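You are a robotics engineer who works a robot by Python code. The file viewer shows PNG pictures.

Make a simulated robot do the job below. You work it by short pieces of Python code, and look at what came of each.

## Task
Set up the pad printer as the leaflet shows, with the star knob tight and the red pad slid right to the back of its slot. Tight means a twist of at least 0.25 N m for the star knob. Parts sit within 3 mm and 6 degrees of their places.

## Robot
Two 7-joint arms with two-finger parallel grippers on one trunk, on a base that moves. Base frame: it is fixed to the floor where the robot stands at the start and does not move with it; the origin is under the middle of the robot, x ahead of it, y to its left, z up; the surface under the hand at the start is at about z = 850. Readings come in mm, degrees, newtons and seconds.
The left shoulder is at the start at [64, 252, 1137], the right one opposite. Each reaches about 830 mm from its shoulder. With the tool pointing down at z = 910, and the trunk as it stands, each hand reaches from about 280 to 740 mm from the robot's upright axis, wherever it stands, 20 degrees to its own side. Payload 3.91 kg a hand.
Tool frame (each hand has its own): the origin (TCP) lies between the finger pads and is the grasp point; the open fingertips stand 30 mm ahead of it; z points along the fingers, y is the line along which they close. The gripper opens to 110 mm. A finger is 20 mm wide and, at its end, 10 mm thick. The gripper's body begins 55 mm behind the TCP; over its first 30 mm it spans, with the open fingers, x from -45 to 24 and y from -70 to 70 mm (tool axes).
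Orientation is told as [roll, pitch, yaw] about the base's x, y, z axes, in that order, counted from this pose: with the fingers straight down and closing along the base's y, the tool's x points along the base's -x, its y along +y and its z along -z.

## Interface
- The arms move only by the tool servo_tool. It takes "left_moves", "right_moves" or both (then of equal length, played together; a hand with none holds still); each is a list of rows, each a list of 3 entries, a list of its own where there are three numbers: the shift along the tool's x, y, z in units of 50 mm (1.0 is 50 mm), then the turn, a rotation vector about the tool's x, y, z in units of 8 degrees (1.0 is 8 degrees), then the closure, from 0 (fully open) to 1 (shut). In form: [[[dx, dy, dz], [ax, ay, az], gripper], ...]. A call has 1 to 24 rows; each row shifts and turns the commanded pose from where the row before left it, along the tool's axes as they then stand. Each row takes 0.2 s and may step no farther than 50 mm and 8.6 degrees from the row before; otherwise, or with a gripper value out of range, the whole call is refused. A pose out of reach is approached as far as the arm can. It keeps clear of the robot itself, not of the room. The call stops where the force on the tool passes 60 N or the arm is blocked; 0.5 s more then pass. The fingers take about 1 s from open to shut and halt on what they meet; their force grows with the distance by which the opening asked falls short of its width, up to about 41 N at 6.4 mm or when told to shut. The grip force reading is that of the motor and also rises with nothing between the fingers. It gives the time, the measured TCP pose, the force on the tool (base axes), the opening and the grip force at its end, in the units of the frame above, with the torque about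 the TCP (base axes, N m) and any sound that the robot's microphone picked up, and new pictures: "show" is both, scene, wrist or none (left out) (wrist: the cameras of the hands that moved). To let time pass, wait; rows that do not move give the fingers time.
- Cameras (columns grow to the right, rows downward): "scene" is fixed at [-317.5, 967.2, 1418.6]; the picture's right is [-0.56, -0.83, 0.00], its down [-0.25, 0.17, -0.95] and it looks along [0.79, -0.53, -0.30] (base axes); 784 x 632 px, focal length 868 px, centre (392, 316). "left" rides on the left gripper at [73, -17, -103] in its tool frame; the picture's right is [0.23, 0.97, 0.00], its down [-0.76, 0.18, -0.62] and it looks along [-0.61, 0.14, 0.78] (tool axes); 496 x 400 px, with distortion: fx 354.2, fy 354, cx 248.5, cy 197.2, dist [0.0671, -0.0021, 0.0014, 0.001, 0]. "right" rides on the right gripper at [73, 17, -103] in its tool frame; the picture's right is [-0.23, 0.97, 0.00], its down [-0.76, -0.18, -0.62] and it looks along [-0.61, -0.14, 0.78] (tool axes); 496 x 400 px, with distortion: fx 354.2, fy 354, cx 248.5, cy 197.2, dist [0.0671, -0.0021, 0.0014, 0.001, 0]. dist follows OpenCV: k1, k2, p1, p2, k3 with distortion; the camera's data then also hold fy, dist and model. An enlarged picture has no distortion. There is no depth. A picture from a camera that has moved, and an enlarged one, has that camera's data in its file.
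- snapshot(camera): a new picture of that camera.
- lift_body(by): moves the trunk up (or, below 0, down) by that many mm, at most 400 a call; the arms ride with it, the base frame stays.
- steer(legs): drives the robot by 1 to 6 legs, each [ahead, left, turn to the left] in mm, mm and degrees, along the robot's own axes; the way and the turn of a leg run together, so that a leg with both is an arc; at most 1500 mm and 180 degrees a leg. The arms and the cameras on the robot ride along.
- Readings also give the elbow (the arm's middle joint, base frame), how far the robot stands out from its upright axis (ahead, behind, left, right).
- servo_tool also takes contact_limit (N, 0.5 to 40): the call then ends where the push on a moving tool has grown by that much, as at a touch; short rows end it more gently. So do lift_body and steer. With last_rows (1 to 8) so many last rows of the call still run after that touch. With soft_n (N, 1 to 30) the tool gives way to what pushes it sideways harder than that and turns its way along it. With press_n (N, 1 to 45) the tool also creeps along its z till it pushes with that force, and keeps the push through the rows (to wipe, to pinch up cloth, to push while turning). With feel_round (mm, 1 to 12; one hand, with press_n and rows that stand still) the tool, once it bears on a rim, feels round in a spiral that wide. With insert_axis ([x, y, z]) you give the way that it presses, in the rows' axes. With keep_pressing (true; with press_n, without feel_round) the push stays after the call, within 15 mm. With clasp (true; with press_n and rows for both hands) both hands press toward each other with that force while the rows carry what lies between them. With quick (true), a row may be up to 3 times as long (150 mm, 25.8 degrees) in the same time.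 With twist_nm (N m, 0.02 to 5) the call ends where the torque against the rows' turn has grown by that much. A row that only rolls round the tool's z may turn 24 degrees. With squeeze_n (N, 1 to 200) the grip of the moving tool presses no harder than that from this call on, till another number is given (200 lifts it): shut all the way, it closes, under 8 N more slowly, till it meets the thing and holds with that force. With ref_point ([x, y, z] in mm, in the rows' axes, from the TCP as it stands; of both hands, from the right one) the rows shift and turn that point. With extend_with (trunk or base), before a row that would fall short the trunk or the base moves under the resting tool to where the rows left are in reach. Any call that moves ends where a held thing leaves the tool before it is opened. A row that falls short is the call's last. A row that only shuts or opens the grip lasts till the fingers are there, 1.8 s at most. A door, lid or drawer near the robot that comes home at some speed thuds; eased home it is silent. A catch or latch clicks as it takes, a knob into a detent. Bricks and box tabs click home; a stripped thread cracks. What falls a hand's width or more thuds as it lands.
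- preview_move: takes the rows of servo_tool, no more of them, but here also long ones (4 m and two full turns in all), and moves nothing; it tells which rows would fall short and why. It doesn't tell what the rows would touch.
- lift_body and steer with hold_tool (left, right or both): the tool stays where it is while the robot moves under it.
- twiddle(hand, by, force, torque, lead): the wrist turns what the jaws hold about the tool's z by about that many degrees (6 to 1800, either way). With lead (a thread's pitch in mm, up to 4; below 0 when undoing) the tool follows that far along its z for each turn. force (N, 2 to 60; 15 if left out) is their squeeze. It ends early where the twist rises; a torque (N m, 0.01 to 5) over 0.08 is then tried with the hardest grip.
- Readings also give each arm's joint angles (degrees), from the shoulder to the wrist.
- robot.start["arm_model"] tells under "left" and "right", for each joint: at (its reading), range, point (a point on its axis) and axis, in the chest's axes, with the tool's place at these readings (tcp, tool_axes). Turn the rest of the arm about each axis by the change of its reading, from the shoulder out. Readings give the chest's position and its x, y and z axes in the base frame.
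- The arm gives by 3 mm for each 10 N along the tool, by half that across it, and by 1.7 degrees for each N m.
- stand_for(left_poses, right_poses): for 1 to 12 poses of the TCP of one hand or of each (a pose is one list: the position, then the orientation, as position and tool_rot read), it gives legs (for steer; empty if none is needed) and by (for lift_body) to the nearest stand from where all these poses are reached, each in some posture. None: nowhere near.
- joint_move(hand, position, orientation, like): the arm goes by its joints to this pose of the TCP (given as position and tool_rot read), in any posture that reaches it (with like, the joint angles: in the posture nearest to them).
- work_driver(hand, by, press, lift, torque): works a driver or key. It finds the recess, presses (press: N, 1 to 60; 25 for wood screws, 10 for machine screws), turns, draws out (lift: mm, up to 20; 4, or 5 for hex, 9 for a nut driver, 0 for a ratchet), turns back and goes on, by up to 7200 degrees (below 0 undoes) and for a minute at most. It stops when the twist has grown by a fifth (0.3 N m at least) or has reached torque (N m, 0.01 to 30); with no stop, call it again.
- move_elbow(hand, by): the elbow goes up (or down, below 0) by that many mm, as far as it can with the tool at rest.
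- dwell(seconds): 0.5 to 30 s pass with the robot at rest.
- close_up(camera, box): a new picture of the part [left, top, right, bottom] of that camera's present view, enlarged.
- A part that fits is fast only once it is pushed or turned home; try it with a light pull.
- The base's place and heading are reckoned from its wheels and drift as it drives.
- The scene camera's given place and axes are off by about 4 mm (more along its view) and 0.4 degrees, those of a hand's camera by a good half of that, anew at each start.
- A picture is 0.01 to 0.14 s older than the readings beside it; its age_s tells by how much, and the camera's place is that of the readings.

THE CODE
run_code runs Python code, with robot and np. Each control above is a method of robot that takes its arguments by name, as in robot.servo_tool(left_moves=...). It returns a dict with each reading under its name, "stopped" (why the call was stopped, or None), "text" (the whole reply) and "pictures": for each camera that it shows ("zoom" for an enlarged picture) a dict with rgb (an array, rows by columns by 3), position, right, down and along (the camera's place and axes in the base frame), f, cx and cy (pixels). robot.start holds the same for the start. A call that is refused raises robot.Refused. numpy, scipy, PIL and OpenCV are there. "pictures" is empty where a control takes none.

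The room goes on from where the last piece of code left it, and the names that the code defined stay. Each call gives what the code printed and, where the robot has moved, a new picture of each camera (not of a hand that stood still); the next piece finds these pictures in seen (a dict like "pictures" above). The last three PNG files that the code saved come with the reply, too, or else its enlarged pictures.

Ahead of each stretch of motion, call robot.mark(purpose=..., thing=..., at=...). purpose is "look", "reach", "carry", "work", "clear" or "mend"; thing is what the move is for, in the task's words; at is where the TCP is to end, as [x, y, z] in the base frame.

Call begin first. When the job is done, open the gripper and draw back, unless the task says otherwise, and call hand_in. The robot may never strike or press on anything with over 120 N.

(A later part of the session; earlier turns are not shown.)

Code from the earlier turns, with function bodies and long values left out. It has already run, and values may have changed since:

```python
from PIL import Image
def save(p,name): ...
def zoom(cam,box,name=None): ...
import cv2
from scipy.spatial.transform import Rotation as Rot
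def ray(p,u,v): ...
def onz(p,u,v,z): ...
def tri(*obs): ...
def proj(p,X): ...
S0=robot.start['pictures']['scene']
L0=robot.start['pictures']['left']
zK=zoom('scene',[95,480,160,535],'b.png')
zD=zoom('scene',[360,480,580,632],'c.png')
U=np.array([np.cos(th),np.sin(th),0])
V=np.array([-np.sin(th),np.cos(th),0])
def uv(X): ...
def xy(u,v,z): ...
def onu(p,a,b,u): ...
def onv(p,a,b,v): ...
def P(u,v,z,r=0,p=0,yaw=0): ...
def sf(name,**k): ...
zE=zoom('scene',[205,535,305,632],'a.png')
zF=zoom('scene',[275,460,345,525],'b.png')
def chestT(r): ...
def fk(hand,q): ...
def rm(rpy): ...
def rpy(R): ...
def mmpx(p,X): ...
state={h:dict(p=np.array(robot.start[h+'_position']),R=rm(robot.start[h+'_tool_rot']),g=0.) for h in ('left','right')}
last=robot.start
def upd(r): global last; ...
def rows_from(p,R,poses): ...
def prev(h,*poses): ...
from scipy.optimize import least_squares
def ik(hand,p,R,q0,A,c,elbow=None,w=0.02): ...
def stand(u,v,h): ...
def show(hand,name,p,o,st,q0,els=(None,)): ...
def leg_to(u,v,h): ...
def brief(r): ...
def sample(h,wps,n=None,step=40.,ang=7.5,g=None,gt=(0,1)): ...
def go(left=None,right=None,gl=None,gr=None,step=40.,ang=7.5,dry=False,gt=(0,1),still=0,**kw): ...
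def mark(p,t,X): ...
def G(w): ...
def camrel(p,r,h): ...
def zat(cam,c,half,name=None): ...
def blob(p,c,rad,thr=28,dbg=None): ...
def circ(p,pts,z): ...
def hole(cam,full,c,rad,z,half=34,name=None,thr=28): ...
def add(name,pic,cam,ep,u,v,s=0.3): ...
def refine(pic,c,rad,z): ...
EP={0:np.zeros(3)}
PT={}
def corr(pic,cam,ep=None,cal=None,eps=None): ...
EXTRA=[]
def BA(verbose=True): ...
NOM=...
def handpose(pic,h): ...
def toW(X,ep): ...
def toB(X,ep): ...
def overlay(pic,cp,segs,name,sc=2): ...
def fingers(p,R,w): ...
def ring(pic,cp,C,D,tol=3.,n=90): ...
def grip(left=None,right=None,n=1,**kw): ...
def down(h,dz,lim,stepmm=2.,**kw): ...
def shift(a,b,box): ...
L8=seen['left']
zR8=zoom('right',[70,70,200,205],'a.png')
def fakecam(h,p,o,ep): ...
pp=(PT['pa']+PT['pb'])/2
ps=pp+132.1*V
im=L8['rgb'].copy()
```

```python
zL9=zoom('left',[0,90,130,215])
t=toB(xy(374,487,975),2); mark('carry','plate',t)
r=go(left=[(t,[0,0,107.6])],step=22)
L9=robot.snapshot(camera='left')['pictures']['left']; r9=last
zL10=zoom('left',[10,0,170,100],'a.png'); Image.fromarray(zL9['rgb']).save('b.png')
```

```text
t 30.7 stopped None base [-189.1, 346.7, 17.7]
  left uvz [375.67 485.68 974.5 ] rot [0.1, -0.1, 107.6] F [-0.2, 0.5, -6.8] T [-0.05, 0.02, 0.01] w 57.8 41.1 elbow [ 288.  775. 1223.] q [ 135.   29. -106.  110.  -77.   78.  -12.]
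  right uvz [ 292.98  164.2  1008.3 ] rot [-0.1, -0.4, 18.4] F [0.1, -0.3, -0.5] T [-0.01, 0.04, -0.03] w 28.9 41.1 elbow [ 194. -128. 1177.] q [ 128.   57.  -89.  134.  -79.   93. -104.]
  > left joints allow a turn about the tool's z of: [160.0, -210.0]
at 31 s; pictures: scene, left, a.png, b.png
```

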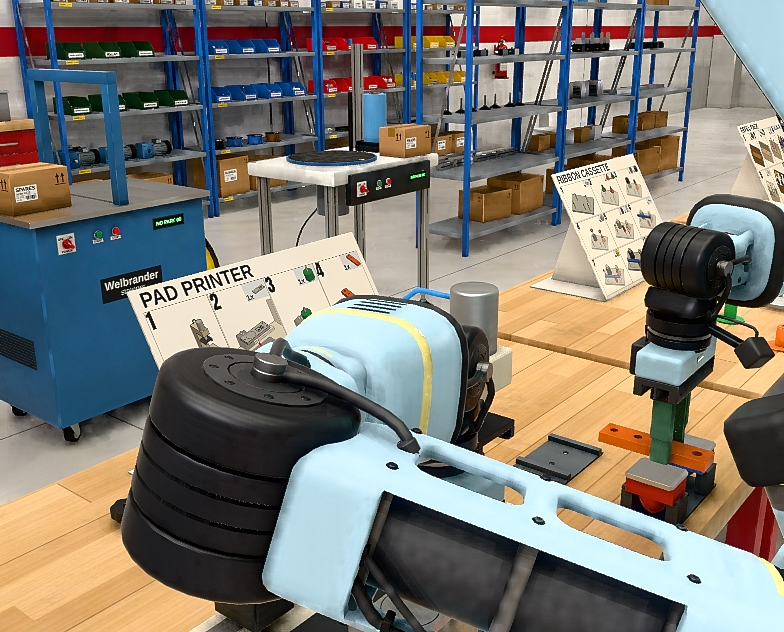

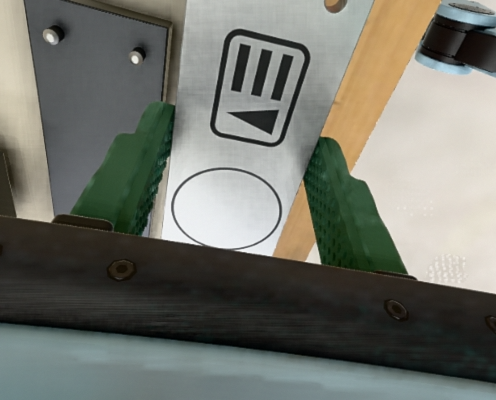

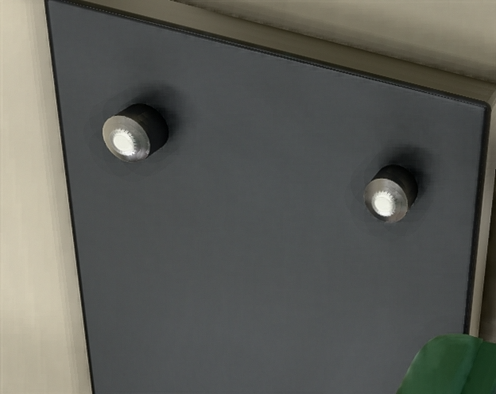

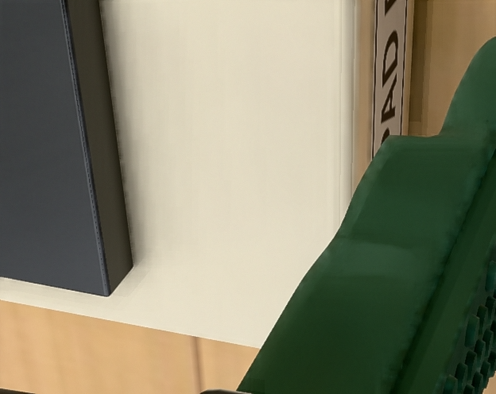

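```python
za=zat('left',(52,36),22,'a.png'); zb=zat('left',(137,57),22,'b.png')
zc=zoom('left',[290,0,380,60],'c.png')
cp=corr(L9,'left',2); print('wheel',uv(onz(cp,420,50,100)),uv(onz(cp,465,70,100)),uv(onz(cp,450,10,100)))
def edge(pic,a,b,w=6,n=40,sign=0):
    """subpixel points on the strongest brightness edge near the segment a-b"""
    im=cv2.GaussianBlur(pic['rgb'].astype(np.float32),(0,0),0.8); a=np.array(a,float);b=np.array(b,float); t=(b-a)/np.linalg.norm(b-a); nn=np.array([-t[1],t[0]]); out=[]
    s=np.linspace(-w,w,int(8*w)+1)
    for k in np.linspace(0,1,n):
        q=(a+(b-a)*k+s[:,None]*nn).astype(np.float32); v=cv2.remap(im,q[None,:,0].copy(),q[None,:,1].copy(),cv2.INTER_LINEAR)[0]
        g=np.gradient(v,axis=0); g=np.linalg.norm(g,axis=1) if sign==0 else np.maximum(sign*g.mean(1),0)
        i=np.argmax(g); lo,hi=max(i-5,0),i+6; ww=g[lo:hi]**2+1e-9; out.append((q[lo:hi]*ww[:,None]).sum(0)/ww.sum())
    return np.array(out)
def line3(cp,pts,z):
    X=np.array([onz(cp,*a,z) for a in pts]); 
    for it in range(2):
        m=X.mean(0); d=np.linalg.svd(X-m)[2][0]; e=(X-m)@np.array([-d[1],d[0],0]); sd=e.std(); X=X[np.abs(e)<=max(1.8*sd,.05)]
    if d@(X[-1]-X[0])<0: d=-d
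    return m,d,sd
def ang(d): return np.degrees(np.arctan2(d[1],d[0]))
m,d,sd=line3(cp,edge(L9,(25,4),(54,208),w=4),910.4); print('bed back edge',uv(m),ang(d),sd)
m,d,sd=line3(corr(zL10,'left',2),edge(zL10,(47,5),(90,390),w=5),910.4); print('bed back edge z',uv(m),ang(d),sd)
c9=corr(zL9,'left',2); fc=onz(c9,108,296,910.4); nc=onz(corr(zL10,'left',2),491,104,910.4); print('front corners',uv(fc),uv(nc),ang(fc-nc),np.linalg.norm(fc-nc))
```

```text
wheel [-120.66  590.28  100.  ] [-264.19  612.07  100.  ] [-140.33  492.71  100.  ]
bed back edge [469.47 511.08 910.4 ] 107.55513349159061 0.038909847876579175
bed back edge z [469.08 486.27 910.4 ] 107.6132484462253 0.00918471322365716
front corners [413.25 618.37 910.4 ] [410.67 458.5  910.4 ] 107.0765691391776 159.8881917525158
at 31 s; pictures: a.png, b.png, c.png
```

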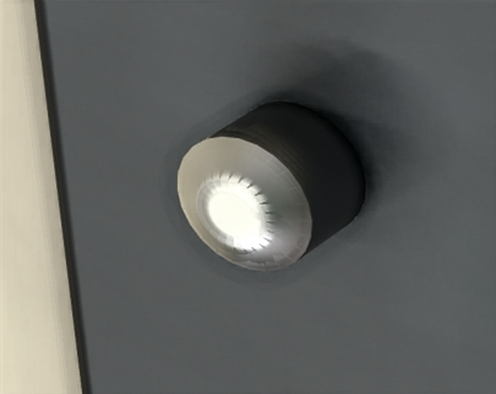

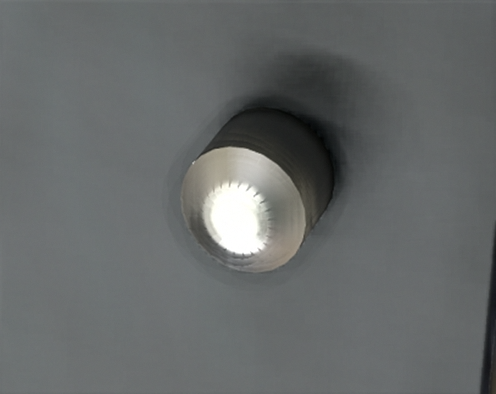

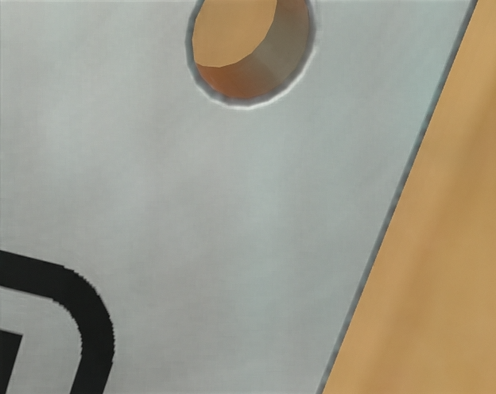

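```python
ca,cb_=corr(za,'left',2),corr(zb,'left',2)
for z_ in (915,916.7,918): 
    qa,qb=onz(ca,245,204,z_),onz(cb_,243,209.5,z_); print(z_,uv(qa),uv(qb),np.linalg.norm(qa-qb),ang(qa-qb))
zcirc=zoom('left',[160,160,295,255]); zed=zoom('left',[150,0,390,240],'a.png')
ph,Rh=handpose(L9,'left'); phW=toW(ph,2); print('hand',uv(phW),rpy(Rh),ph-last['left_position'])
cc=corr(zcirc,'left',2); zt=phW[2]-22.4
C0=onz(corr(L9,'left',2),226,208,zt)
ptsC=ring(zcirc,cc,C0,50.14,tol=2.2); 
ce=corr(L9,'left',2)
eL=edge(L9,(186,4),(176,98),w=3); eL2=edge(L9,(166,200),(162,232),w=2.5,n=12); eR=edge(L9,(372,4),(322,130),w=3); eR2=edge(L9,(302,182),(274,250),w=3,n=20)
ptsH=np.array([(186,40),(190,62),(199,84),(219,102),(245,108),(272,101),(296,80),(311,54),(317,25)],float)
ch=corr(zc,'left',2)
def plateres(x):
    Rp=Rot.from_euler('xyz',x[3:6],degrees=True).as_matrix(); o=x[:3]; n=Rp[:,2]
    def loc(cp,pts):
        out=[]
        for a in pts:
            c_,d=ray(cp,*a); out.append(Rp.T@(c_+d*((o-c_)@n)/(d@n)-o))
        return np.array(out)
    q=loc(cc,ptsC); r1=np.hypot(q[:,0]-93.4,q[:,1])-25.07
    q=loc(ch,ptsH); r2=np.hypot(q[:,0],q[:,1]-17.0)-x[7]
    r3=loc(ce,np.r_[eL,eL2])[:,1]+x[6]; r4=loc(ce,np.r_[eR,eR2])[:,1]-x[6]
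    return np.r_[r1/.1,r2/.05,r3/.25,r4/.25,(x[7]-3.75)/.2]
s=least_squares(plateres,np.r_[C0-93.4*V,0,0,108,28.3,3.7],loss='soft_l1'); print(uv(s.x[:3]),s.x[3:],np.sqrt((s.fun**2).mean()))
Rp=Rot.from_euler('xyz',s.x[3:6],degrees=True).as_matrix(); oP=s.x[:3].copy()
```

```text
915 [458.05 473.18 915.  ] [423.27 473.41 915.  ] 34.772668449727355 17.626072522402236
916.7 [457.31 472.55 916.7 ] [422.9  472.77 916.7 ] 34.413678934943924 17.626072522402247
918 [456.75 472.06 918.  ] [422.61 472.28 918.  ] 34.13915754128599 17.62607252240225
hand [371.17 486.32 976.12] [  0.1   -0.07 107.72] [-0.42 -0.97  1.62]
[371.85 426.73 954.14] [  0.42  -0.04 108.53  28.29   3.72] 1.2638379625236182
at 31 s; pictures: a.png
```

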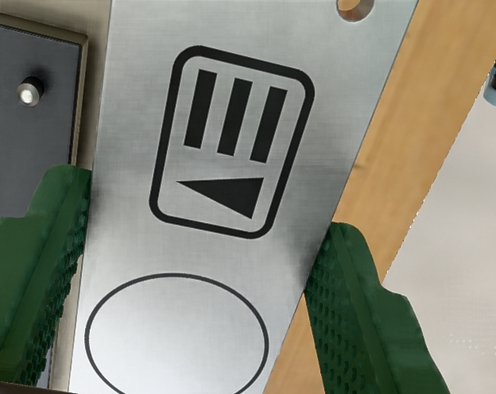

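```python
qa,qb=onz(ca,245,204,918.2),onz(cb_,243,209.5,918.2); pmid=(qa+qb)/2
dyaw=107.55-s.x[5]; Rz=Rot.from_euler('z',dyaw,degrees=True).as_matrix()
tgtW=np.r_[pmid[:2],922.]+Rz@(phW-oP)          # camera-derived hand place when seated
offL=np.array(last['left_position'])-ph
seatP=toB(tgtW,2)+offL; seatR=rm([0,0,last['left_tool_rot'][2]+dyaw]); print(uv(seatP),rpy(seatR))
mark('carry','plate',seatP)
r=go(left=[(seatP+[0,0,22]-12*U-8*V,seatR),(seatP+[0,0,12.5],seatR)],step=14,still=1)
L10=robot.snapshot(camera='left')['pictures']['left']; ph2,Rh2=handpose(L10,'left')
print('reading err',uv(state['left']['p']-seatP),'cam err',uv(toW(ph2,2)-tgtW),rpy(Rh2)-rpy(Rh),dyaw)
zc2=zoom('left',[290,0,380,60],'a.png')
```

```text
[444.84 530.45 942.36] [  0.     0.   106.62]
t 32.8 stopped None base [-189.1, 346.7, 17.7]
  left uvz [444.94 529.31 956.7 ] rot [0.0, 0.0, 106.6] F [0.3, -0.1, -7.0] T [-0.04, -0.04, -0.01] w 57.8 41.0 elbow [ 287.  787. 1201.] q [ 132.   31. -108.   98.  -78.   78.  -28.]
  right uvz [ 293.14  164.04 1008.2 ] rot [-0.1, -0.4, 18.4] F [-0.7, 0.1, -1.3] T [0.01, 0.01, 0.03] w 28.9 40.7 elbow [ 193. -128. 1175.] q [ 128.   57.  -89.  134.  -79.   93. -104.]
  > left joints allow a turn about the tool's z of: [140.0, -210.0]
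reading err [ 0.1  -1.14 14.34] cam err [ 1.03  0.43 12.17] [-0.11  0.11 -1.2 ] -0.9792434763741369
at 33 s; pictures: scene, left, a.png
```

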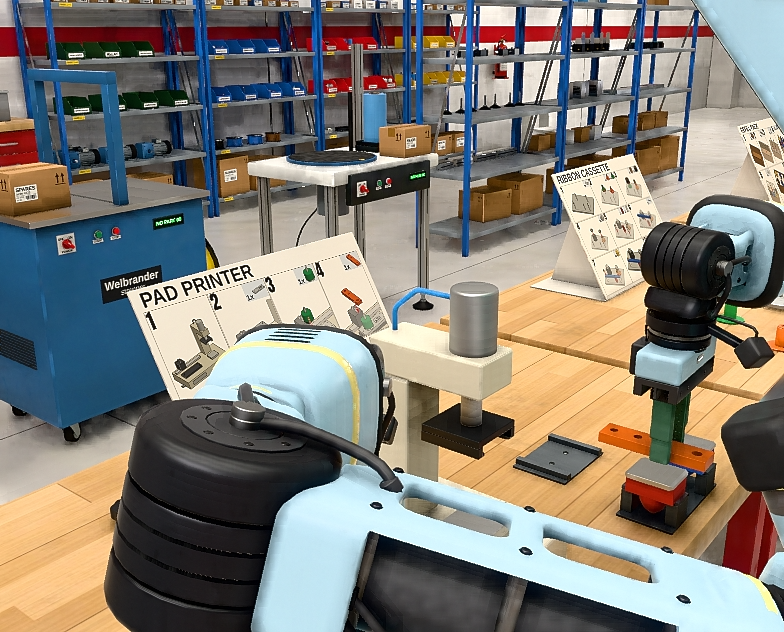

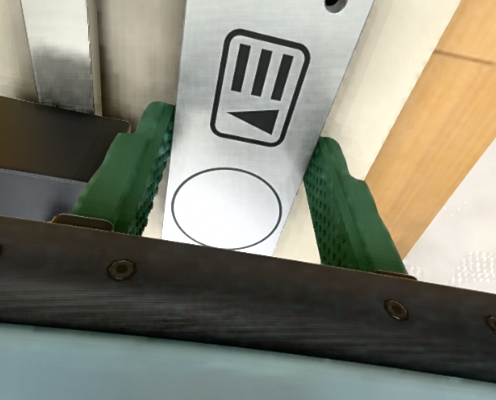

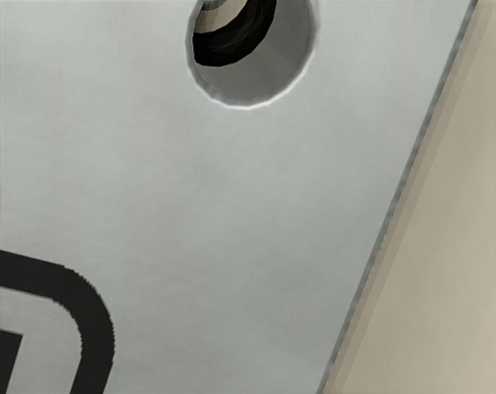

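```python
zd=zoom('left',[318,0,352,26],'a.png')
c2=corr(zc2,'left',2)
ztop=toW(ph2,2)[2]-(phW[2]-oP[2])
Hc,Hd=circ(c2,ptsH,ztop); print('hole',uv(Hc),Hd,ztop)
X=np.array([onz(c2,*a,918.2) for a in [(197,34),(215,30),(232,19),(246,2)]])
s2=least_squares(lambda x:np.hypot(X[:,0]-x[0],X[:,1]-x[1])-3.0,Hc[:2]); print('pin',uv(np.r_[s2.x,918.2]),s2.fun)
overlay(zd,corr(zd,'left',2),[[np.r_[Hc[:2],918.2]+3*np.array([np.cos(a),np.sin(a),0]) for a in np.linspace(0,6.3,40)]],'b.png',sc=1)
```

```text
hole [423.34 472.92 934.17] 7.250107166817757 934.1707671700078
pin [423.36 472.52 918.2 ] [ 0.03 -0.02 -0.03  0.03]
at 33 s; pictures: a.png, b.png
```

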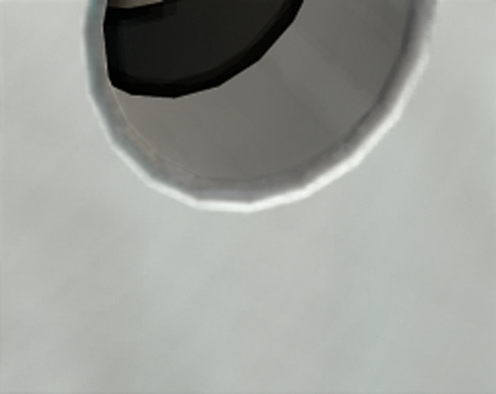

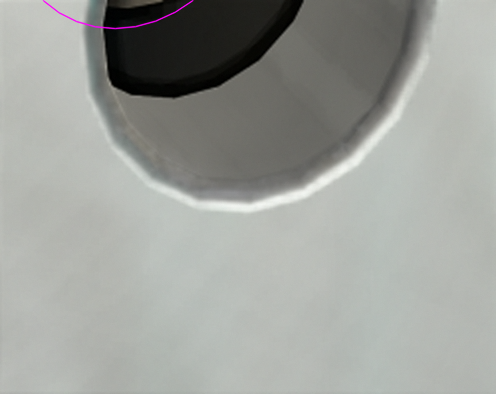

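```python
def rel(h,steps,**kw):
    """steps: list of (base shift, base rotvec deg)"""
    s=state[h]; p,R=s['p'],s['R']; ps=[]
    for st in steps:
        p=p+np.array(st[0],float); R=Rot.from_rotvec(st[1] if len(st)>1 and st[1] is not None else [0,0,0],degrees=True).as_matrix()@R
        if len(st)>2: s['g']=st[2]
        ps.append((p,R,s['g']))
    r=upd(robot.servo_tool(**{h+'_moves':rows_from(s['p'],s['R'],ps)},**kw)); brief(r); return r
mark('carry','plate',seatP)
r=rel('left',[(-0.4*V+[0,0,-2.5],[0,0,.15])]+[([0,0,-2],)]*8,contact_limit=12)
zc3=zoom('left',[290,0,380,60],'a.png')
ph3,_=handpose(zc3,'left'); print('cam err',uv(toW(ph3,2)-tgtW))
```

```text
t 35.3 stopped stopped in row 9 (left hand): the force on the tool changed by as much as was asked; the commanded pose now lies on the row's line, as far along as the tool got base [-189.1, 346.7, 17.7]
  left uvz [444.62 529.63 943.4 ] rot [0.0, 0.2, 106.8] F [-1.3, -0.4, -5.1] T [-0.13, -0.07, 0.04] w 57.8 40.6 elbow [ 288.  787. 1198.] q [ 131.   31. -109.   98.  -79.   77.  -27.]
  right uvz [ 292.82  164.04 1008.3 ] rot [-0.1, -0.4, 18.4] F [0.3, -0.1, -1.7] T [0.0, 0.03, -0.01] w 28.9 41.0 elbow [ 193. -128. 1175.] q [ 128.   57.  -89.  134.  -79.   94. -104.]
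  > left joints allow a turn about the tool's z of: [140.0, -210.0]
  > stopped in row 9 (left hand): the force on the tool changed by as much as was asked; the commanded pose now lies on the row's line, as far along as the tool got
cam err [ 1.75 -1.74  2.28]
at 35 s; pictures: scene, left, a.png
```

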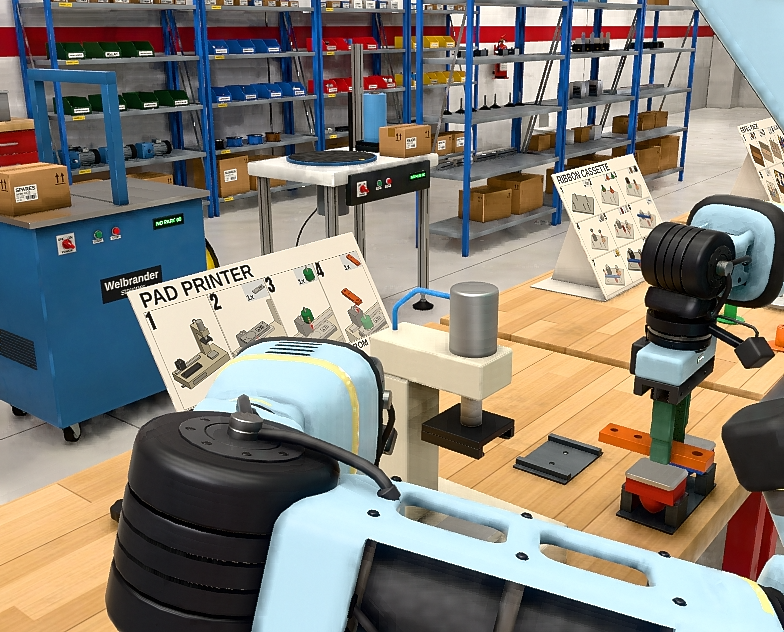

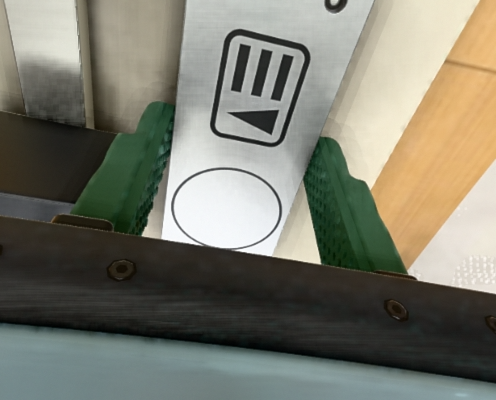

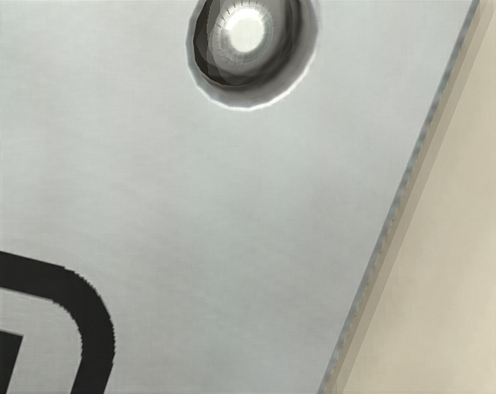

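```python
mark('clear','plate',state['left']['p']+[0,0,80])
r=rel('left',[([0,0,-1.3],),([0,0,0],)])
r=grip(left=G(67))
zc4=zoom('left',[290,0,380,60],'a.png')
ZT=850.5
cF,cK,cE,cD,cS=[corr(p_,'scene') for p_ in (zF,zK,zE,zD,S0)]
cb=uv(onz(cF,362,458,ZT)); print('cup',cb,'d',382*mmpx(cF,xy(*cb)),'top',onv(cF,353,212,cb[1]),'pin',onv(cF,348,60,cb[1]))
kb=uv(onz(cK,405,497,ZT)); print('knob',kb,'top',onv(cK,384,287,kb[1]),'d',392*mmpx(cK,xy(*kb)))
print('col',uv(onz(cD,168,258,899)),uv(onz(cD,47,207,899)),uv(onz(cD,278,185,899)))
print('head',onv(cS,483,365,362),onv(cS,372,338,362),'cyl',onv(cS,474,288,328),'hose',onv(cS,395,305,328),onv(cS,415,290,328))
lf=uv(onz(cS,222,517,ZT)); print('leaflet',lf,onv(cS,127,293,lf[1]),uv(onz(cS,350,457,ZT)),uv(onz(cS,128,472,ZT)))
for z_ in (956,958,960): print(z_,'stud',uv(onz(cE,431,220,z_)),'pin',uv(onz(cE,294,151,z_)))
```

```text
t 35.7 stopped None base [-189.1, 346.7, 17.7]
  left uvz [444.31 529.94 943.4 ] rot [0.0, 0.2, 106.7] F [0.9, -0.4, -0.8] T [-0.19, 0.09, 0.05] w 57.8 41.1 elbow [ 288.  787. 1199.] q [ 131.   31. -109.   98.  -80.   77.  -27.]
  right uvz [ 292.98  163.88 1008.3 ] rot [0.0, -0.4, 18.4] F [0.1, -0.5, -0.5] T [0.02, -0.01, -0.01] w 28.9 41.2 elbow [ 193. -128. 1175.] q [ 128.   57.  -89.  134.  -79.   93. -104.]
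  > left joints allow a turn about the tool's z of: [140.0, -210.0]
t 36.7 stopped None base [-189.1, 346.7, 17.7]
  left uvz [444.84 529.97 943.7 ] rot [0.0, 0.3, 106.7] F [0.3, 0.0, -0.4] T [-0.01, -0.01, 0.0] w 66.6 0.1 elbow [ 287.  787. 1196.] q [ 131.   31. -109.   98.  -79.   77.  -27.]
  right uvz [ 292.82  164.04 1008.2 ] rot [0.0, -0.4, 18.4] F [0.0, 0.7, -1.8] T [-0.05, 0.01, 0.04] w 28.9 40.8 elbow [ 193. -128. 1175.] q [ 128.   57.  -89.  134.  -79.   93. -104.]
  > left joints allow a turn about the tool's z of: [140.0, -210.0]
cup [678.7  333.06 850.5 ] d 49.22194012149719 top [678.74 333.06 886.09] pin [678.66 333.06 907.76]
knob [822.3  494.26 850.5 ] top [821.94 494.26 875.75] d 41.35263411466373
col [504.96 353.84 899.  ] [553.26 353.98 899.  ] [503.46 297.57 899.  ]
head [ 409.3   362.   1115.89] [ 546.14  362.   1112.84] cyl [ 443.89  328.   1177.92] hose [ 542.36  328.   1141.27] [ 516.05  328.   1162.66]
leaflet [744.36 414.58 850.5 ] [ 896.23  414.58 1109.3 ] [724.67 198.02 850.5 ] [931.9  416.96 850.5 ]
956 stud [510.89 563.69 956.  ] pin [538.24 564.18 956.  ]
958 stud [508.68 565.65 958.  ] pin [535.91 566.15 958.  ]
960 stud [506.46 567.62 960.  ] pin [533.58 568.11 960.  ]
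at 37 s; pictures: scene, left, a.png
```

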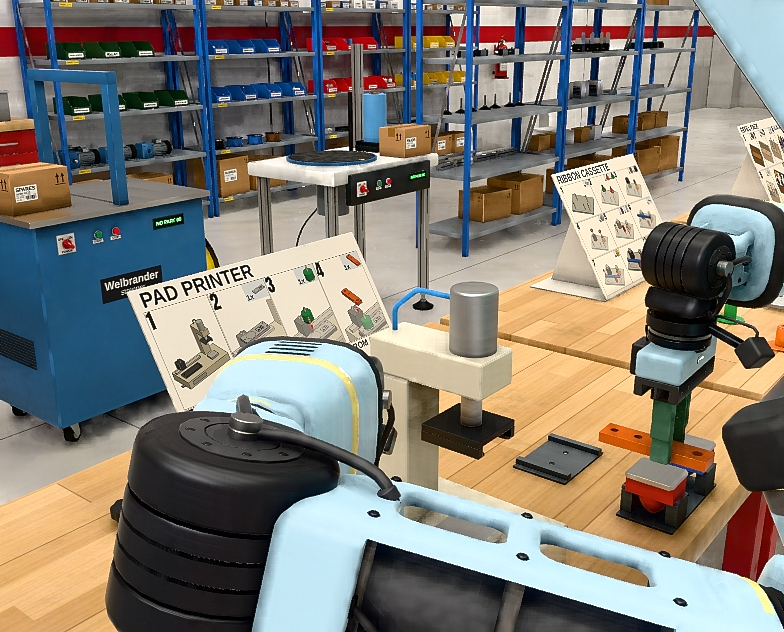

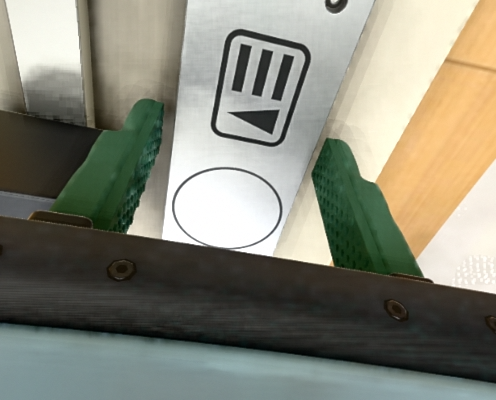

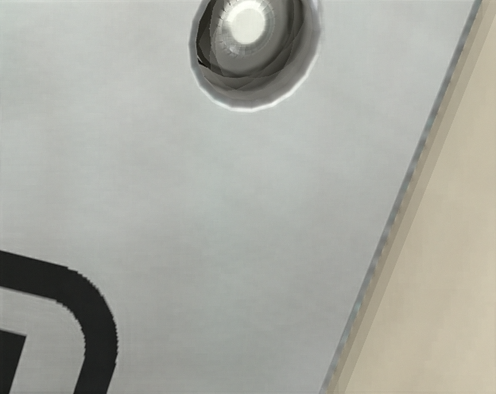

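```python
def dbox(X,lo,hi): return np.linalg.norm(np.maximum(np.maximum(np.array(lo)-X,X-np.array(hi)),0),axis=-1)
def dobs(Xw):
    X=np.c_[Xw@U,Xw@V,Xw[:,2]]
    d={'head':dbox(X,(409,294,1070),(554,362,1117)),'col':dbox(X,(503,294,850),(554,356,1117)),'hose':dbox(X,(465,322,1110),(546,334,1167)),'holder':dbox(X,(411,294,1010),(481,362,1070)),
       'cyl':np.hypot(np.maximum(np.hypot(X[:,0]-444,X[:,1]-328)-26,0),np.maximum(np.maximum(X[:,2]-1180,1110-X[:,2]),0)),'block':dbox(X,(492,540,850),(548,591,982))}
    s_=np.linspace(0,1,14)[:,None,None];t_=np.linspace(0,1,14)[None,:,None]
    Lf=(np.array([744,415,850.])+s_*np.array([152,-13,260])+t_*np.array([-32,-360,0])).reshape(-1,3)
    d['leaf']=np.linalg.norm(X[:,None]-Lf[None],axis=2).min(1)-4
    return d
def clear(hand,q,A,c,skip=()):
    p,R,pts=fk(hand,q); p=A@p+c;R=A@R;pts=pts@A.T+c; sg=-1 if hand=='left' else 1
    parts={'upper':(np.linspace(pts[1],pts[3],8),58),'elbow':(pts[3][None],80),'fore':(np.r_[np.linspace(pts[3],pts[4],3),np.linspace(pts[4],pts[5]*.75+pts[4]*.25,7)],68),'wrist':(np.linspace(pts[5],pts[6],3),55),
      'cam':((p+R@np.array([85,17*sg,-115]))[None],34),'body':(np.array([p+R@np.array([x,y,z]) for x in(-45,24) for y in (-70,0,70) for z in(-55,-95)]),0)}
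    best=[]
    for k,(X,rad) in parts.items():
        for o,d in dobs(X).items():
            if o not in skip: best.append((round(float(d.min()-rad)),k,o))
    return sorted(best)[:2]
qL=np.array(last['left_joint angles'])
for st in [(0,440,-15),(0,480,-20),(0,520,-25),(20,480,-20),(20,520,-20),(20,560,-30),(0,540,-35),(-20,520,-35)]:
    S_=stand(*st); sh=uv(S_[0]@np.array([20,252,0])+S_[1]); print(st,'shoulder',sh.round(0))
    for nm,p_,yaw in [('cup',(679,333,893),75),('put',(443,565,963),75),('knob',(822,494,888),30)]:
        q,e,pts=ik('left',xy(*p_),rm([0,0,yaw]),np.array([125,35,-110,80,-80,75,-50.]),*S_); print('   ',nm,q.round(0),round(e,1),uv(pts[3]).round(0),clear('left',q,*S_))
```

```text
(0, 440, -15) shoulder [ 188.  618. 1137.]
    cup [ 122.   33. -110.   66.  -79.   76.  -59.] 0.0 [ 521.  589. 1152.] [(24, 'body', 'leaf'), (32, 'fore', 'head')]
    put [ 133.   87. -103.  143.  -87.   91.  -34.] 0.0 [ 406.  871. 1143.] [(36, 'body', 'block'), (71, 'wrist', 'block')]
    knob [ 112.   27. -104.   11.  -75.   83. -151.] 4.3 [ 515.  555. 1107.] [(11, 'body', 'leaf'), (32, 'wrist', 'leaf')]
(0, 480, -20) shoulder [ 203.  641. 1137.]
    cup [ 122.   35. -110.   66.  -79.   76.  -56.] 0.0 [ 534.  596. 1153.] [(24, 'body', 'leaf'), (35, 'fore', 'head')]
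    put [ 134.   87. -104.  144.  -86.   91.  -28.] 3.1 [ 444.  872. 1144.] [(35, 'body', 'block'), (70, 'wrist', 'block')]
    knob [ 114.   36. -105.   24.  -76.   81. -143.] 0.1 [ 534.  598. 1116.] [(12, 'body', 'leaf'), (30, 'wrist', 'leaf')]
(0, 520, -25) shoulder [ 216.  662. 1137.]
    cup [ 122.   37. -111.   66.  -79.   76.  -54.] 0.0 [ 545.  602. 1153.] [(24, 'body', 'leaf'), (38, 'fore', 'head')]
    put [ 135.   86. -104.  144.  -86.   91.  -22.] 6.8 [ 479.  869. 1146.] [(35, 'body', 'block'), (69, 'wrist', 'block')]
    knob [ 116.   42. -106.   32.  -76.   80. -136.] 0.0 [ 549.  630. 1123.] [(12, 'body', 'leaf'), (30, 'wrist', 'leaf')]
(20, 480, -20) shoulder [ 223.  641. 1137.]
    cup [ 123.   37. -111.   72.  -80.   75.  -52.] 0.0 [ 555.  606. 1157.] [(24, 'body', 'leaf'), (41, 'fore', 'head')]
    put [ 136.   85. -106.  144.  -84.   91.  -26.] 17.7 [ 469.  866. 1148.] [(33, 'body', 'block'), (65, 'wrist', 'block')]
    knob [ 117.   43. -107.   42.  -77.   79. -133.] 0.0 [ 557.  644. 1130.] [(13, 'body', 'leaf'), (30, 'wrist', 'leaf')]
(20, 520, -20) shoulder [ 223.  681. 1137.]
    cup [ 121.   30. -110.   64.  -78.   76.  -53.] 0.0 [ 548.  604. 1151.] [(24, 'body', 'leaf'), (39, 'fore', 'head')]
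    put [ 137.   76. -108.  144.  -85.   87.  -18.] 5.4 [ 500.  866. 1166.] [(35, 'body', 'block'), (69, 'wrist', 'block')]
    knob [ 116.   36. -106.   34.  -77.   80. -134.] 0.0 [ 555.  641. 1124.] [(12, 'body', 'leaf'), (30, 'wrist', 'leaf')]
(20, 560, -30) shoulder [ 248.  683. 1137.]
    cup [ 123.   41. -112.   70.  -79.   75.  -48.] 0.0 [ 574.  614. 1156.] [(24, 'body', 'leaf'), (46, 'fore', 'head')]
    put [ 138.   83. -108.  144.  -83.   90.  -14.] 21.2 [ 536.  851. 1154.] [(33, 'body', 'block'), (65, 'wrist', 'block')]
    knob [ 119.   52. -109.   49.  -78.   78. -125.] 0.0 [ 582.  679. 1136.] [(13, 'body', 'leaf'), (30, 'wrist', 'leaf')]
(0, 540, -35) shoulder [ 238.  643. 1137.]
    cup [ 125.   52. -113.   76.  -81.   75.  -49.] 0.0 [ 570.  612. 1158.] [(24, 'body', 'leaf'), (45, 'fore', 'head')]
    put [ 132.   99. -100.  144.  -83.   96.  -24.] 27.8 [ 492.  859. 1126.] [(31, 'body', 'block'), (64, 'wrist', 'block')]
    knob [ 120.   62. -110.   50.  -78.   78. -128.] 0.0 [ 571.  664. 1136.] [(13, 'body', 'leaf'), (30, 'wrist', 'leaf')]
(-20, 520, -35) shoulder [ 218.  623. 1137.]
    cup [ 125.   54. -113.   74.  -81.   75.  -53.] 0.0 [ 551.  604. 1156.] [(24, 'body', 'leaf'), (40, 'fore', 'head')]
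    put [129. 105. -96. 144. -85.  96. -31.] 17.7 [ 446.  866. 1122.] [(33, 'body', 'block'), (65, 'wrist', 'block')]
    knob [ 118.   60. -108.   41.  -76.   79. -135.] 0.0 [ 552.  633. 1131.] [(13, 'body', 'leaf'), (30, 'wrist', 'leaf')]
at 37 s; pictures: none, as the robot has not moved
```

```python
pl=state['left']['p']; t=toB(xy(505,505,1040),2)
mark('clear','plate',t)
r=go(left=[(pl+[0,0,55]-4*V,state['left']['R']),(t,[0,0,105])],gl=G(78),gt=(.5,1),step=25)
L11=robot.snapshot(camera='left')['pictures']['left']; r11=last
zL11=zoom('left',[120,0,400,230],'a.png')
```

```text
t 38.5 stopped None base [-189.1, 346.7, 17.7]
  left uvz [ 508.84  501.71 1039.1 ] rot [0.2, -0.2, 104.9] F [-0.1, 0.2, 0.4] T [0.0, 0.02, 0.01] w 77.7 0.1 elbow [ 301.  727. 1227.] q [ 136.   20. -104.   75.  -71.   88.  -40.]
  right uvz [ 292.79  163.95 1008.3 ] rot [-0.1, -0.4, 18.4] F [0.0, 0.6, -1.4] T [0.01, 0.02, -0.03] w 28.9 40.7 elbow [ 194. -127. 1172.] q [ 128.   57.  -88.  134.  -78.   94. -104.]
  > left joints allow a turn about the tool's z of: [130.0, -230.0]
at 39 s; pictures: scene, left, a.png
```

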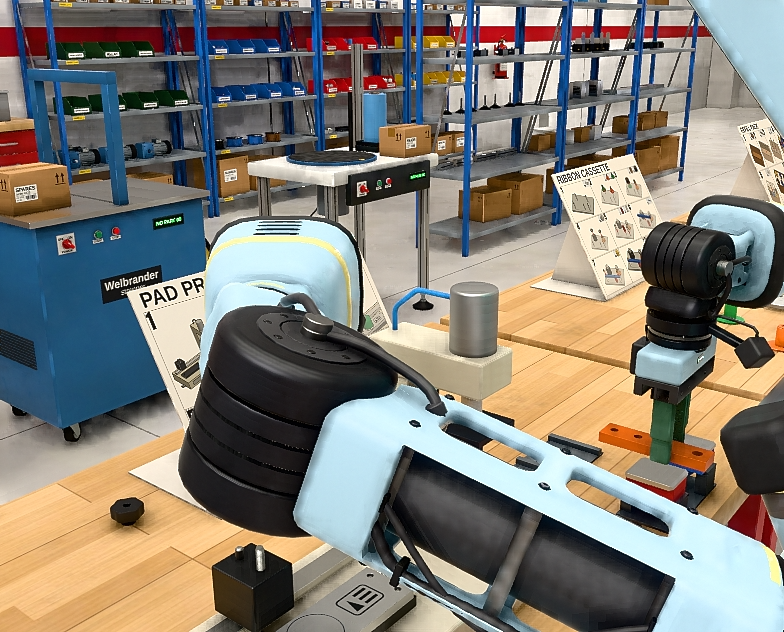

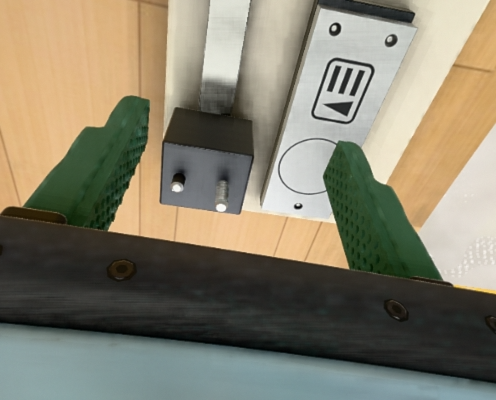

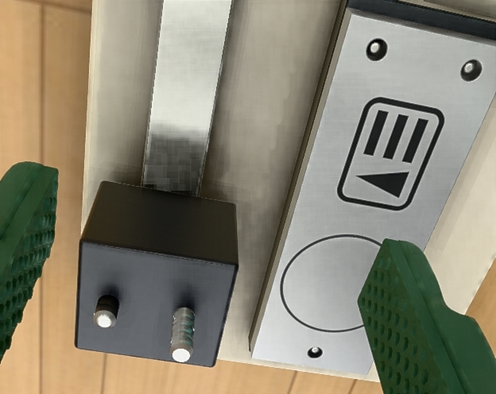

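```python
z1=zoom('left',[155,140,265,225],'a.png'); z2=zoom('left',[310,5,420,85],'b.png'); z3=zoom('left',[255,130,365,222],'c.png')
zSp=zoom('scene',[280,560,420,632])
```

```text
at 39 s; pictures: a.png, b.png, c.png
```

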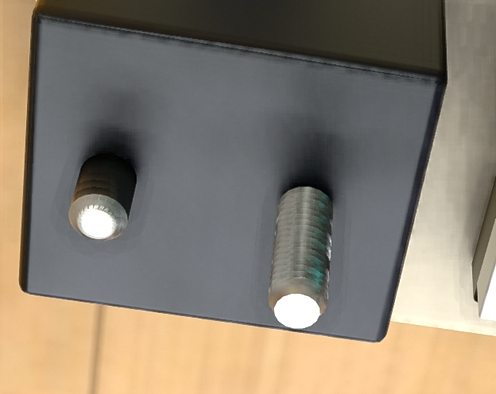

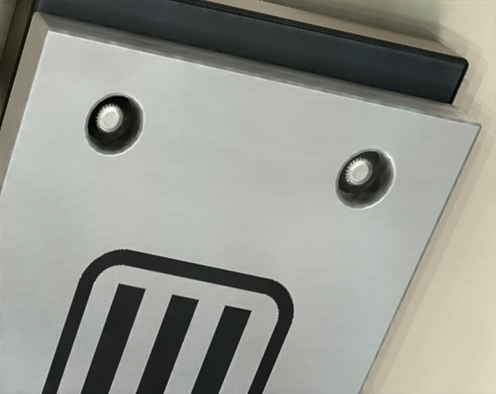

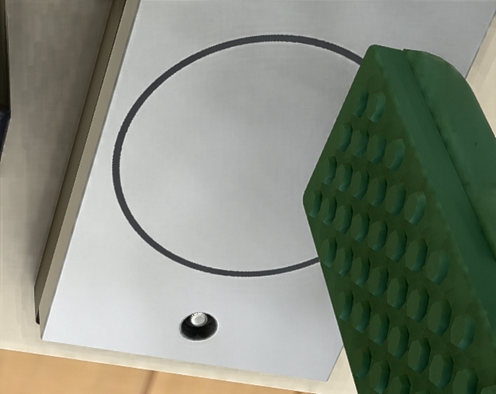

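```python
import inspect
add('st',z1,'left',2,296,311,.2);add('st',zE,'scene',0,422,76,.2)
add('sp',z1,'left',2,96.5,222,.2);add('sp',zE,'scene',0,290,81,.2)
for nm,a,b in [('k1',(444,80),(633,187)),('k2',(36,14),(366,52)),('k3',(22,291),(111,208)),('k4',(381,339),(374,349))]: add(nm,z1,'left',2,*a,.6);add(nm,zE,'scene',0,*b,.6)
add('pa',z2,'left',2,108.5,118,.2);add('pb',z2,'left',2,357,171.5,.2)
add('pa',za,'left',2,233,211,.2);add('pb',zb,'left',2,236,218,.2)
EXTRA.append(lambda p,C:np.array([p['k1'][2]-p[k][2] for k in('k2','k3','k4')])/0.2)
BA.__code__=BA.__code__.replace(co_consts=tuple(((.8,.8,.8,.07,.07,.07) if c_==(.3,.3,.3,.04,.04,.04) else c_) for c_ in BA.__code__.co_consts)) if any(c_==(.3,.3,.3,.04,.04,.04) for c_ in BA.__code__.co_consts) else BA.__code__
def fixc(code):
    cs=[]
    for c_ in code.co_consts:
        if hasattr(c_,'co_consts'): c_=fixc(c_)
        elif c_==(.3,.3,.3,.04,.04,.04): c_=(.8,.8,.8,.07,.07,.07); print('patched')
        cs.append(c_)
    return code.replace(co_consts=tuple(cs))
BA.__code__=fixc(BA.__code__)
BA()
c1,c2_,c3=[corr(z_,'left',2) for z_ in (z1,z2,z3)]
zp=PT['pa'][2]
qa,qb,qs=onz(c2_,108.5,118,zp),onz(c2_,357,171.5,zp),onz(c3,199,319.5,zp); print(uv(qa),uv(qb),uv(qs),np.linalg.norm(qa-qb),np.linalg.norm((qa+qb)/2-qs),ang(qs-(qa+qb)/2))
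pts=ring(z3,c3,onz(c3,262,153,zp+2),50.1,tol=2); pts=pts[pts[:,0]<330]; Cc,Dc=circ(c3,pts,zp+2); print('circle',uv(Cc),Dc)
st_=onz(c1,296,311,PT['st'][2]); sp_=onz(c1,96.5,222,PT['sp'][2]); print(uv(st_),uv(sp_),np.linalg.norm((st_-sp_)[:2]),ang(sp_-st_),np.linalg.norm((st_-Cc)[:2]),ang(st_-Cc))
```

```text
patched
rms 0.4523475478684915 worst [('pb', 'left', 0, array([0.5, 2.1])), ('p2', 'scene', 0, array([1.5, 0.8])), ('pa', 'left', 0, array([0.3, 1.3])), ('k3', 'scene', 0, array([-0.6, -1.1]))]
scene [-0.8  -0.83  1.96 -0.47 -0.15  0.09] [2.11 1.95 2.6  0.1  0.11 0.13]
left [ 1.68 -0.69 -1.29  0.01  0.19  0.12] [1.11 1.16 1.32 0.12 0.12 0.11]
right [ 0.26  1.52  3.05 -0.02 -0.07  0.14] [1.14 1.31 1.53 0.13 0.12 0.12]
{0: array([0., 0., 0.]), 1: array([-1.8 ,  1.4 ,  0.59]), 2: array([ 2.23, -1.14,  0.38])}
a1 [413.75 362.04 912.13] [1.24 1.16 1.65]
a2 [412.93 294.19 912.12] [1.26 1.14 1.65]
a3 [470.31 293.8  912.13] [1.34 1.17 1.66]
a4 [470.75 362.2  912.16] [1.34 1.2  1.65]
b1 [ 491.3  -293.08  864.08] [1.62 1.54 1.98]
b2 [ 556.69 -300.04  864.07] [1.74 1.57 1.98]
b3 [ 584.42 -302.95  864.07] [1.8  1.59 1.98]
ha [507.84 -51.04 873.5 ] [1.25 1.18 1.71]
hb [473.87 -52.01 873.51] [1.24 1.17 1.71]
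hs [487.02  80.28 873.48] [1.19 1.1  1.69]
k1 [493.89 540.71 957.26] [1.38 1.29 1.66]
k2 [548.53 540.3  957.25] [1.44 1.32 1.67]
k3 [548.77 588.48 957.21] [1.54 1.39 1.67]
k4 [494.63 588.57 957.29] [1.47 1.36 1.66]
p1 [304.63 113.11 913.73] [1.19 1.1  1.63]
p2 [304.59  61.84 913.73] [1.21 1.16 1.64]
p3 [356.21  61.48 913.74] [1.24 1.14 1.64]
p4 [356.18 112.46 913.77] [1.21 1.1  1.64]
pa [459.82 470.63 919.83] [1.19 1.15 1.62]
pb [425.92 470.98 919.81] [1.19 1.15 1.62]
rk1 [294.88 114.49 855.28] [1.27 1.19 1.84]
rk2 [366.38 113.82 854.52] [1.32 1.18 1.87]
s1 [ 410.8   361.75 1034.81] [1.16 1.07 1.54]
s2 [ 410.56  294.01 1034.78] [1.18 1.03 1.54]
s3 [ 480.26  294.33 1034.85] [1.27 1.06 1.54]
sp [537.55 564.12 968.98] [1.44 1.3  1.64]
st [509.55 564.51 981.31] [1.4  1.29 1.6 ]
[460.17 470.22 919.83] [426.29 470.59 919.83] [444.18 602.62 919.83] 33.88400531180262 132.2202695033432 107.59191080332894
circle [444.86 564.35 921.83] 48.870647631940436
[510.01 564.3  981.31] [538.03 563.86 968.98] 28.022887803664435 17.103893208873792 65.1509178293709 17.95592295382082
at 39 s; pictures: none, as the robot has not moved
```

```python
mark('reach','green ink cup',toB(xy(679,333,893),2))
lg=leg_to(0,440,-13); print(lg)
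r=upd(robot.steer(legs=[lg],hold_tool='both')); brief(r); print(r['stands out'],uv(np.r_[r['robot x, y, heading'][:2],0]))
```

```text
[56.7063827033097, 70.36459794266426, -30.7]
t 43.4 stopped None base [-137.2, 418.7, -11.8]
  left uvz [ 509.26  508.83 1037.7 ] rot [-0.1, -0.5, 106.1] F [0.3, 0.7, -0.3] T [-0.01, 0.01, -0.02] w 77.7 0.1 elbow [ 454.  812. 1208.] q [ 149.   66. -109.  123.  -74.   92.   -7.]
  right uvz [ 296.72  166.98 1006.  ] rot [0.0, -0.2, 18.9] F [0.1, -0.2, -1.9] T [-0.03, 0.01, -0.02] w 28.9 41.0 elbow [ 118.  -83. 1180.] q [ 126.   31.  -88.  120.  -80.   92. -121.]
[480.0, 292.0, 617.0, 456.0] [ -1.1 440.6   0. ]
at 43 s; pictures: scene, right, left
```

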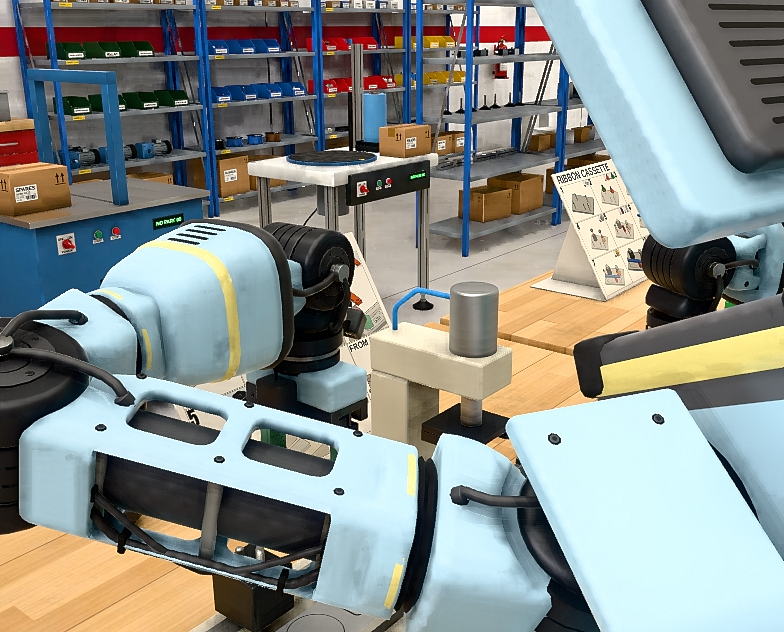

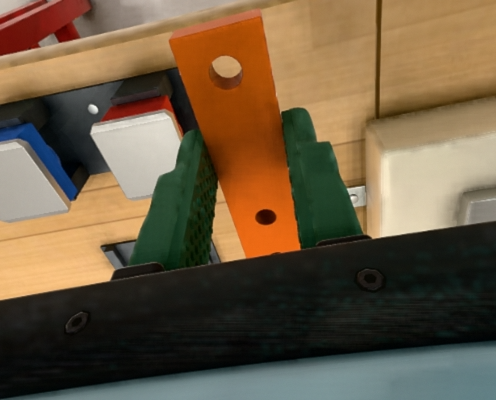

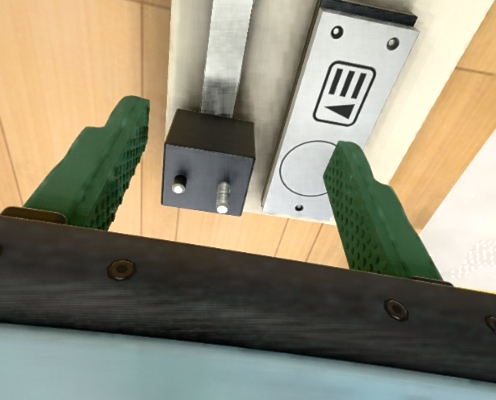

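```python
L12=seen['left'];R12=seen['right']
def bright(pic,c,rad,frac=.8):
    im=cv2.GaussianBlur(pic['rgb'].astype(np.float32).min(2),(0,0),1.5); yy,xx=np.mgrid[:im.shape[0],:im.shape[1]]; m=np.hypot(xx-c[0],yy-c[1])<rad
    mx=im[m].max(); lab=cv2.connectedComponents(((im>frac*mx)&m).astype(np.uint8))[1]; k=lab[np.unravel_index(np.argmax(np.where(m,im,0)),im.shape)]
    return np.array([xx[lab==k].mean(),yy[lab==k].mean()])
def match(old,c,new,guess,half=22,search=25):
    k=new['f']/old['f']; T=cv2.getRectSubPix(old['rgb'],(2*half+1,2*half+1),tuple(map(float,c)))
    I=cv2.getRectSubPix(new['rgb'],(2*(half+search)+1,)*2,tuple(map(float,guess))); s=cv2.matchTemplate(I,T,cv2.TM_CCOEFF_NORMED); _,mv,_,ml=cv2.minMaxLoc(s)
    return np.array(guess)+np.array(ml)-search,mv
n1=zoom('left',[155,140,265,225]); n2=zoom('left',[310,5,420,85])
for nm,o,n,c_ in [('st',z1,n1,(296,311)),('sp',z1,n1,(96.5,222)),('pa',z2,n2,(108.5,118)),('pb',z2,n2,(357,171.5))]:
    q,mv=match(o,c_,n,c_); print(nm,q,mv); add(nm,n,'left',3,*q,.25)
nR=zoom('right',[70,70,200,205])
for nm,c_ in [('p1',(339,133)),('p2',(108,181)),('p3',(212,369))]:
    q,mv=match(zR8,c_,nR,c_,half=14); print(nm,q,mv); add(nm,nR,'right',3,*q,.5)
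EP[3]=EP[2].copy(); BA(False); print(EP)
def chestW(ep):
    A,c=chestT(last); return Rot.from_euler('z',EP[ep][2],degrees=True).as_matrix()@A,toW(c,ep)
def simulate(h,wps,ep,skip=(),every=2):
    A,c=chestW(ep); q=np.array(last[h+'_joint angles']); Rz=Rot.from_euler('z',EP[ep][2],degrees=True).as_matrix()
    ps=sample(h,wps)
    for i,(p,R,g) in enumerate(ps):
        q,e,pts=ik(h,toW(p,ep),Rz@R,q,A,c)
        if i%every==0 or i==len(ps)-1: print(uv(toW(p,ep)).round(0),q.round(0),round(e,1),uv(pts[3]).round(0),clear(h,q,A,c,skip))
cF=corr(zF,'scene'); cupW=onz(cF,362,458,851); print(uv(cupW))
def W(u,v,z,ep): return toB(xy(u,v,z),ep)
WC=[(W(630,505,1035,3),[0,0,104]),(W(676,420,1020,3),[0,0,102]),(W(679,328,985,3),[0,0,100])]
simulate('left',WC+[(W(679,333,893,3),[0,0,100])],3,every=1)
go(left=WC+[(W(679,333,893,3),[0,0,100])],dry=True)
```

```text
st [301 319] 0.9488499164581299
sp [102.5 229. ] 0.9763637781143188
pa [117.5 132. ] 0.9920852780342102
pb [365.  186.5] 0.9812317490577698
p1 [349 137] 0.963403582572937
p2 [118 187] 0.9904925227165222
p3 [222 374] 0.9807191491127014
rms 0.43481010199361964 worst [('pb', 'left', 0, array([0.5, 2.1])), ('p2', 'scene', 0, array([1.5, 0.8])), ('pa', 'left', 0, array([0.3, 1.3])), ('k3', 'scene', 0, array([-0.6, -1. ]))]
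{0: array([0., 0., 0.]), 1: array([-1.81,  1.38,  0.6 ]), 2: array([ 2.31, -1.17,  0.4 ]), 3: array([-4.29, -3.88, -0.46])}
[679.48 332.28 851.  ]
[ 532.  510. 1038.] [ 148.   67. -109.  118.  -75.   93.  -12.] 0.0 [ 452.  806. 1205.] [(37, 'cam', 'head'), (42, 'cam', 'col')]
[ 574.  516. 1037.] [ 147.   66. -110.  110.  -77.   93.  -20.] 0.0 [ 456.  799. 1204.] [(48, 'cam', 'head'), (53, 'cam', 'col')]
[ 609.  511. 1036.] [ 145.   63. -110.  102.  -77.   92.  -26.] 0.0 [ 465.  783. 1207.] [(63, 'cam', 'head'), (67, 'cam', 'col')]
[ 639.  500. 1034.] [ 143.   59. -110.   94.  -77.   91.  -31.] 0.0 [ 476.  762. 1210.] [(79, 'cam', 'head'), (82, 'cam', 'col')]
[ 661.  468. 1029.] [ 140.   52. -110.   86.  -76.   90.  -34.] 0.0 [ 490.  725. 1212.] [(87, 'cam', 'head'), (88, 'cam', 'col')]
[ 674.  428. 1022.] [ 137.   45. -109.   78.  -75.   89.  -35.] 0.0 [ 501.  683. 1212.] [(69, 'body', 'head'), (74, 'body', 'col')]
[ 679.  388. 1013.] [ 135.   38. -108.   72.  -75.   87.  -36.] 0.0 [ 507.  643. 1208.] [(54, 'body', 'head'), (55, 'body', 'col')]
[680. 343. 999.] [ 132.   31. -108.   65.  -74.   86.  -36.] 0.0 [ 508.  600. 1201.] [(53, 'body', 'col'), (53, 'body', 'head')]
[679. 328. 981.] [ 130.   28. -108.   62.  -75.   85.  -37.] 0.0 [ 509.  585. 1191.] [(45, 'fore', 'head'), (47, 'fore', 'col')]
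[679. 329. 948.] [ 127.   29. -109.   63.  -76.   82.  -36.] 0.0 [ 511.  585. 1176.] [(33, 'fore', 'head'), (35, 'fore', 'col')]
[679. 331. 913.] [ 124.   29. -110.   63.  -77.   78.  -36.] 0.0 [ 513.  585. 1159.] [(29, 'fore', 'head'), (31, 'fore', 'col')]
[679. 333. 893.] [ 122.   29. -110.   63.  -78.   76.  -36.] 0.0 [ 514.  585. 1150.] [(29, 'fore', 'head'), (32, 'fore', 'col')]
12 rows: every row is in reach
at 43 s; pictures: scene, 135_zoom.png, 136_zoom.png, 137_zoom.png
```

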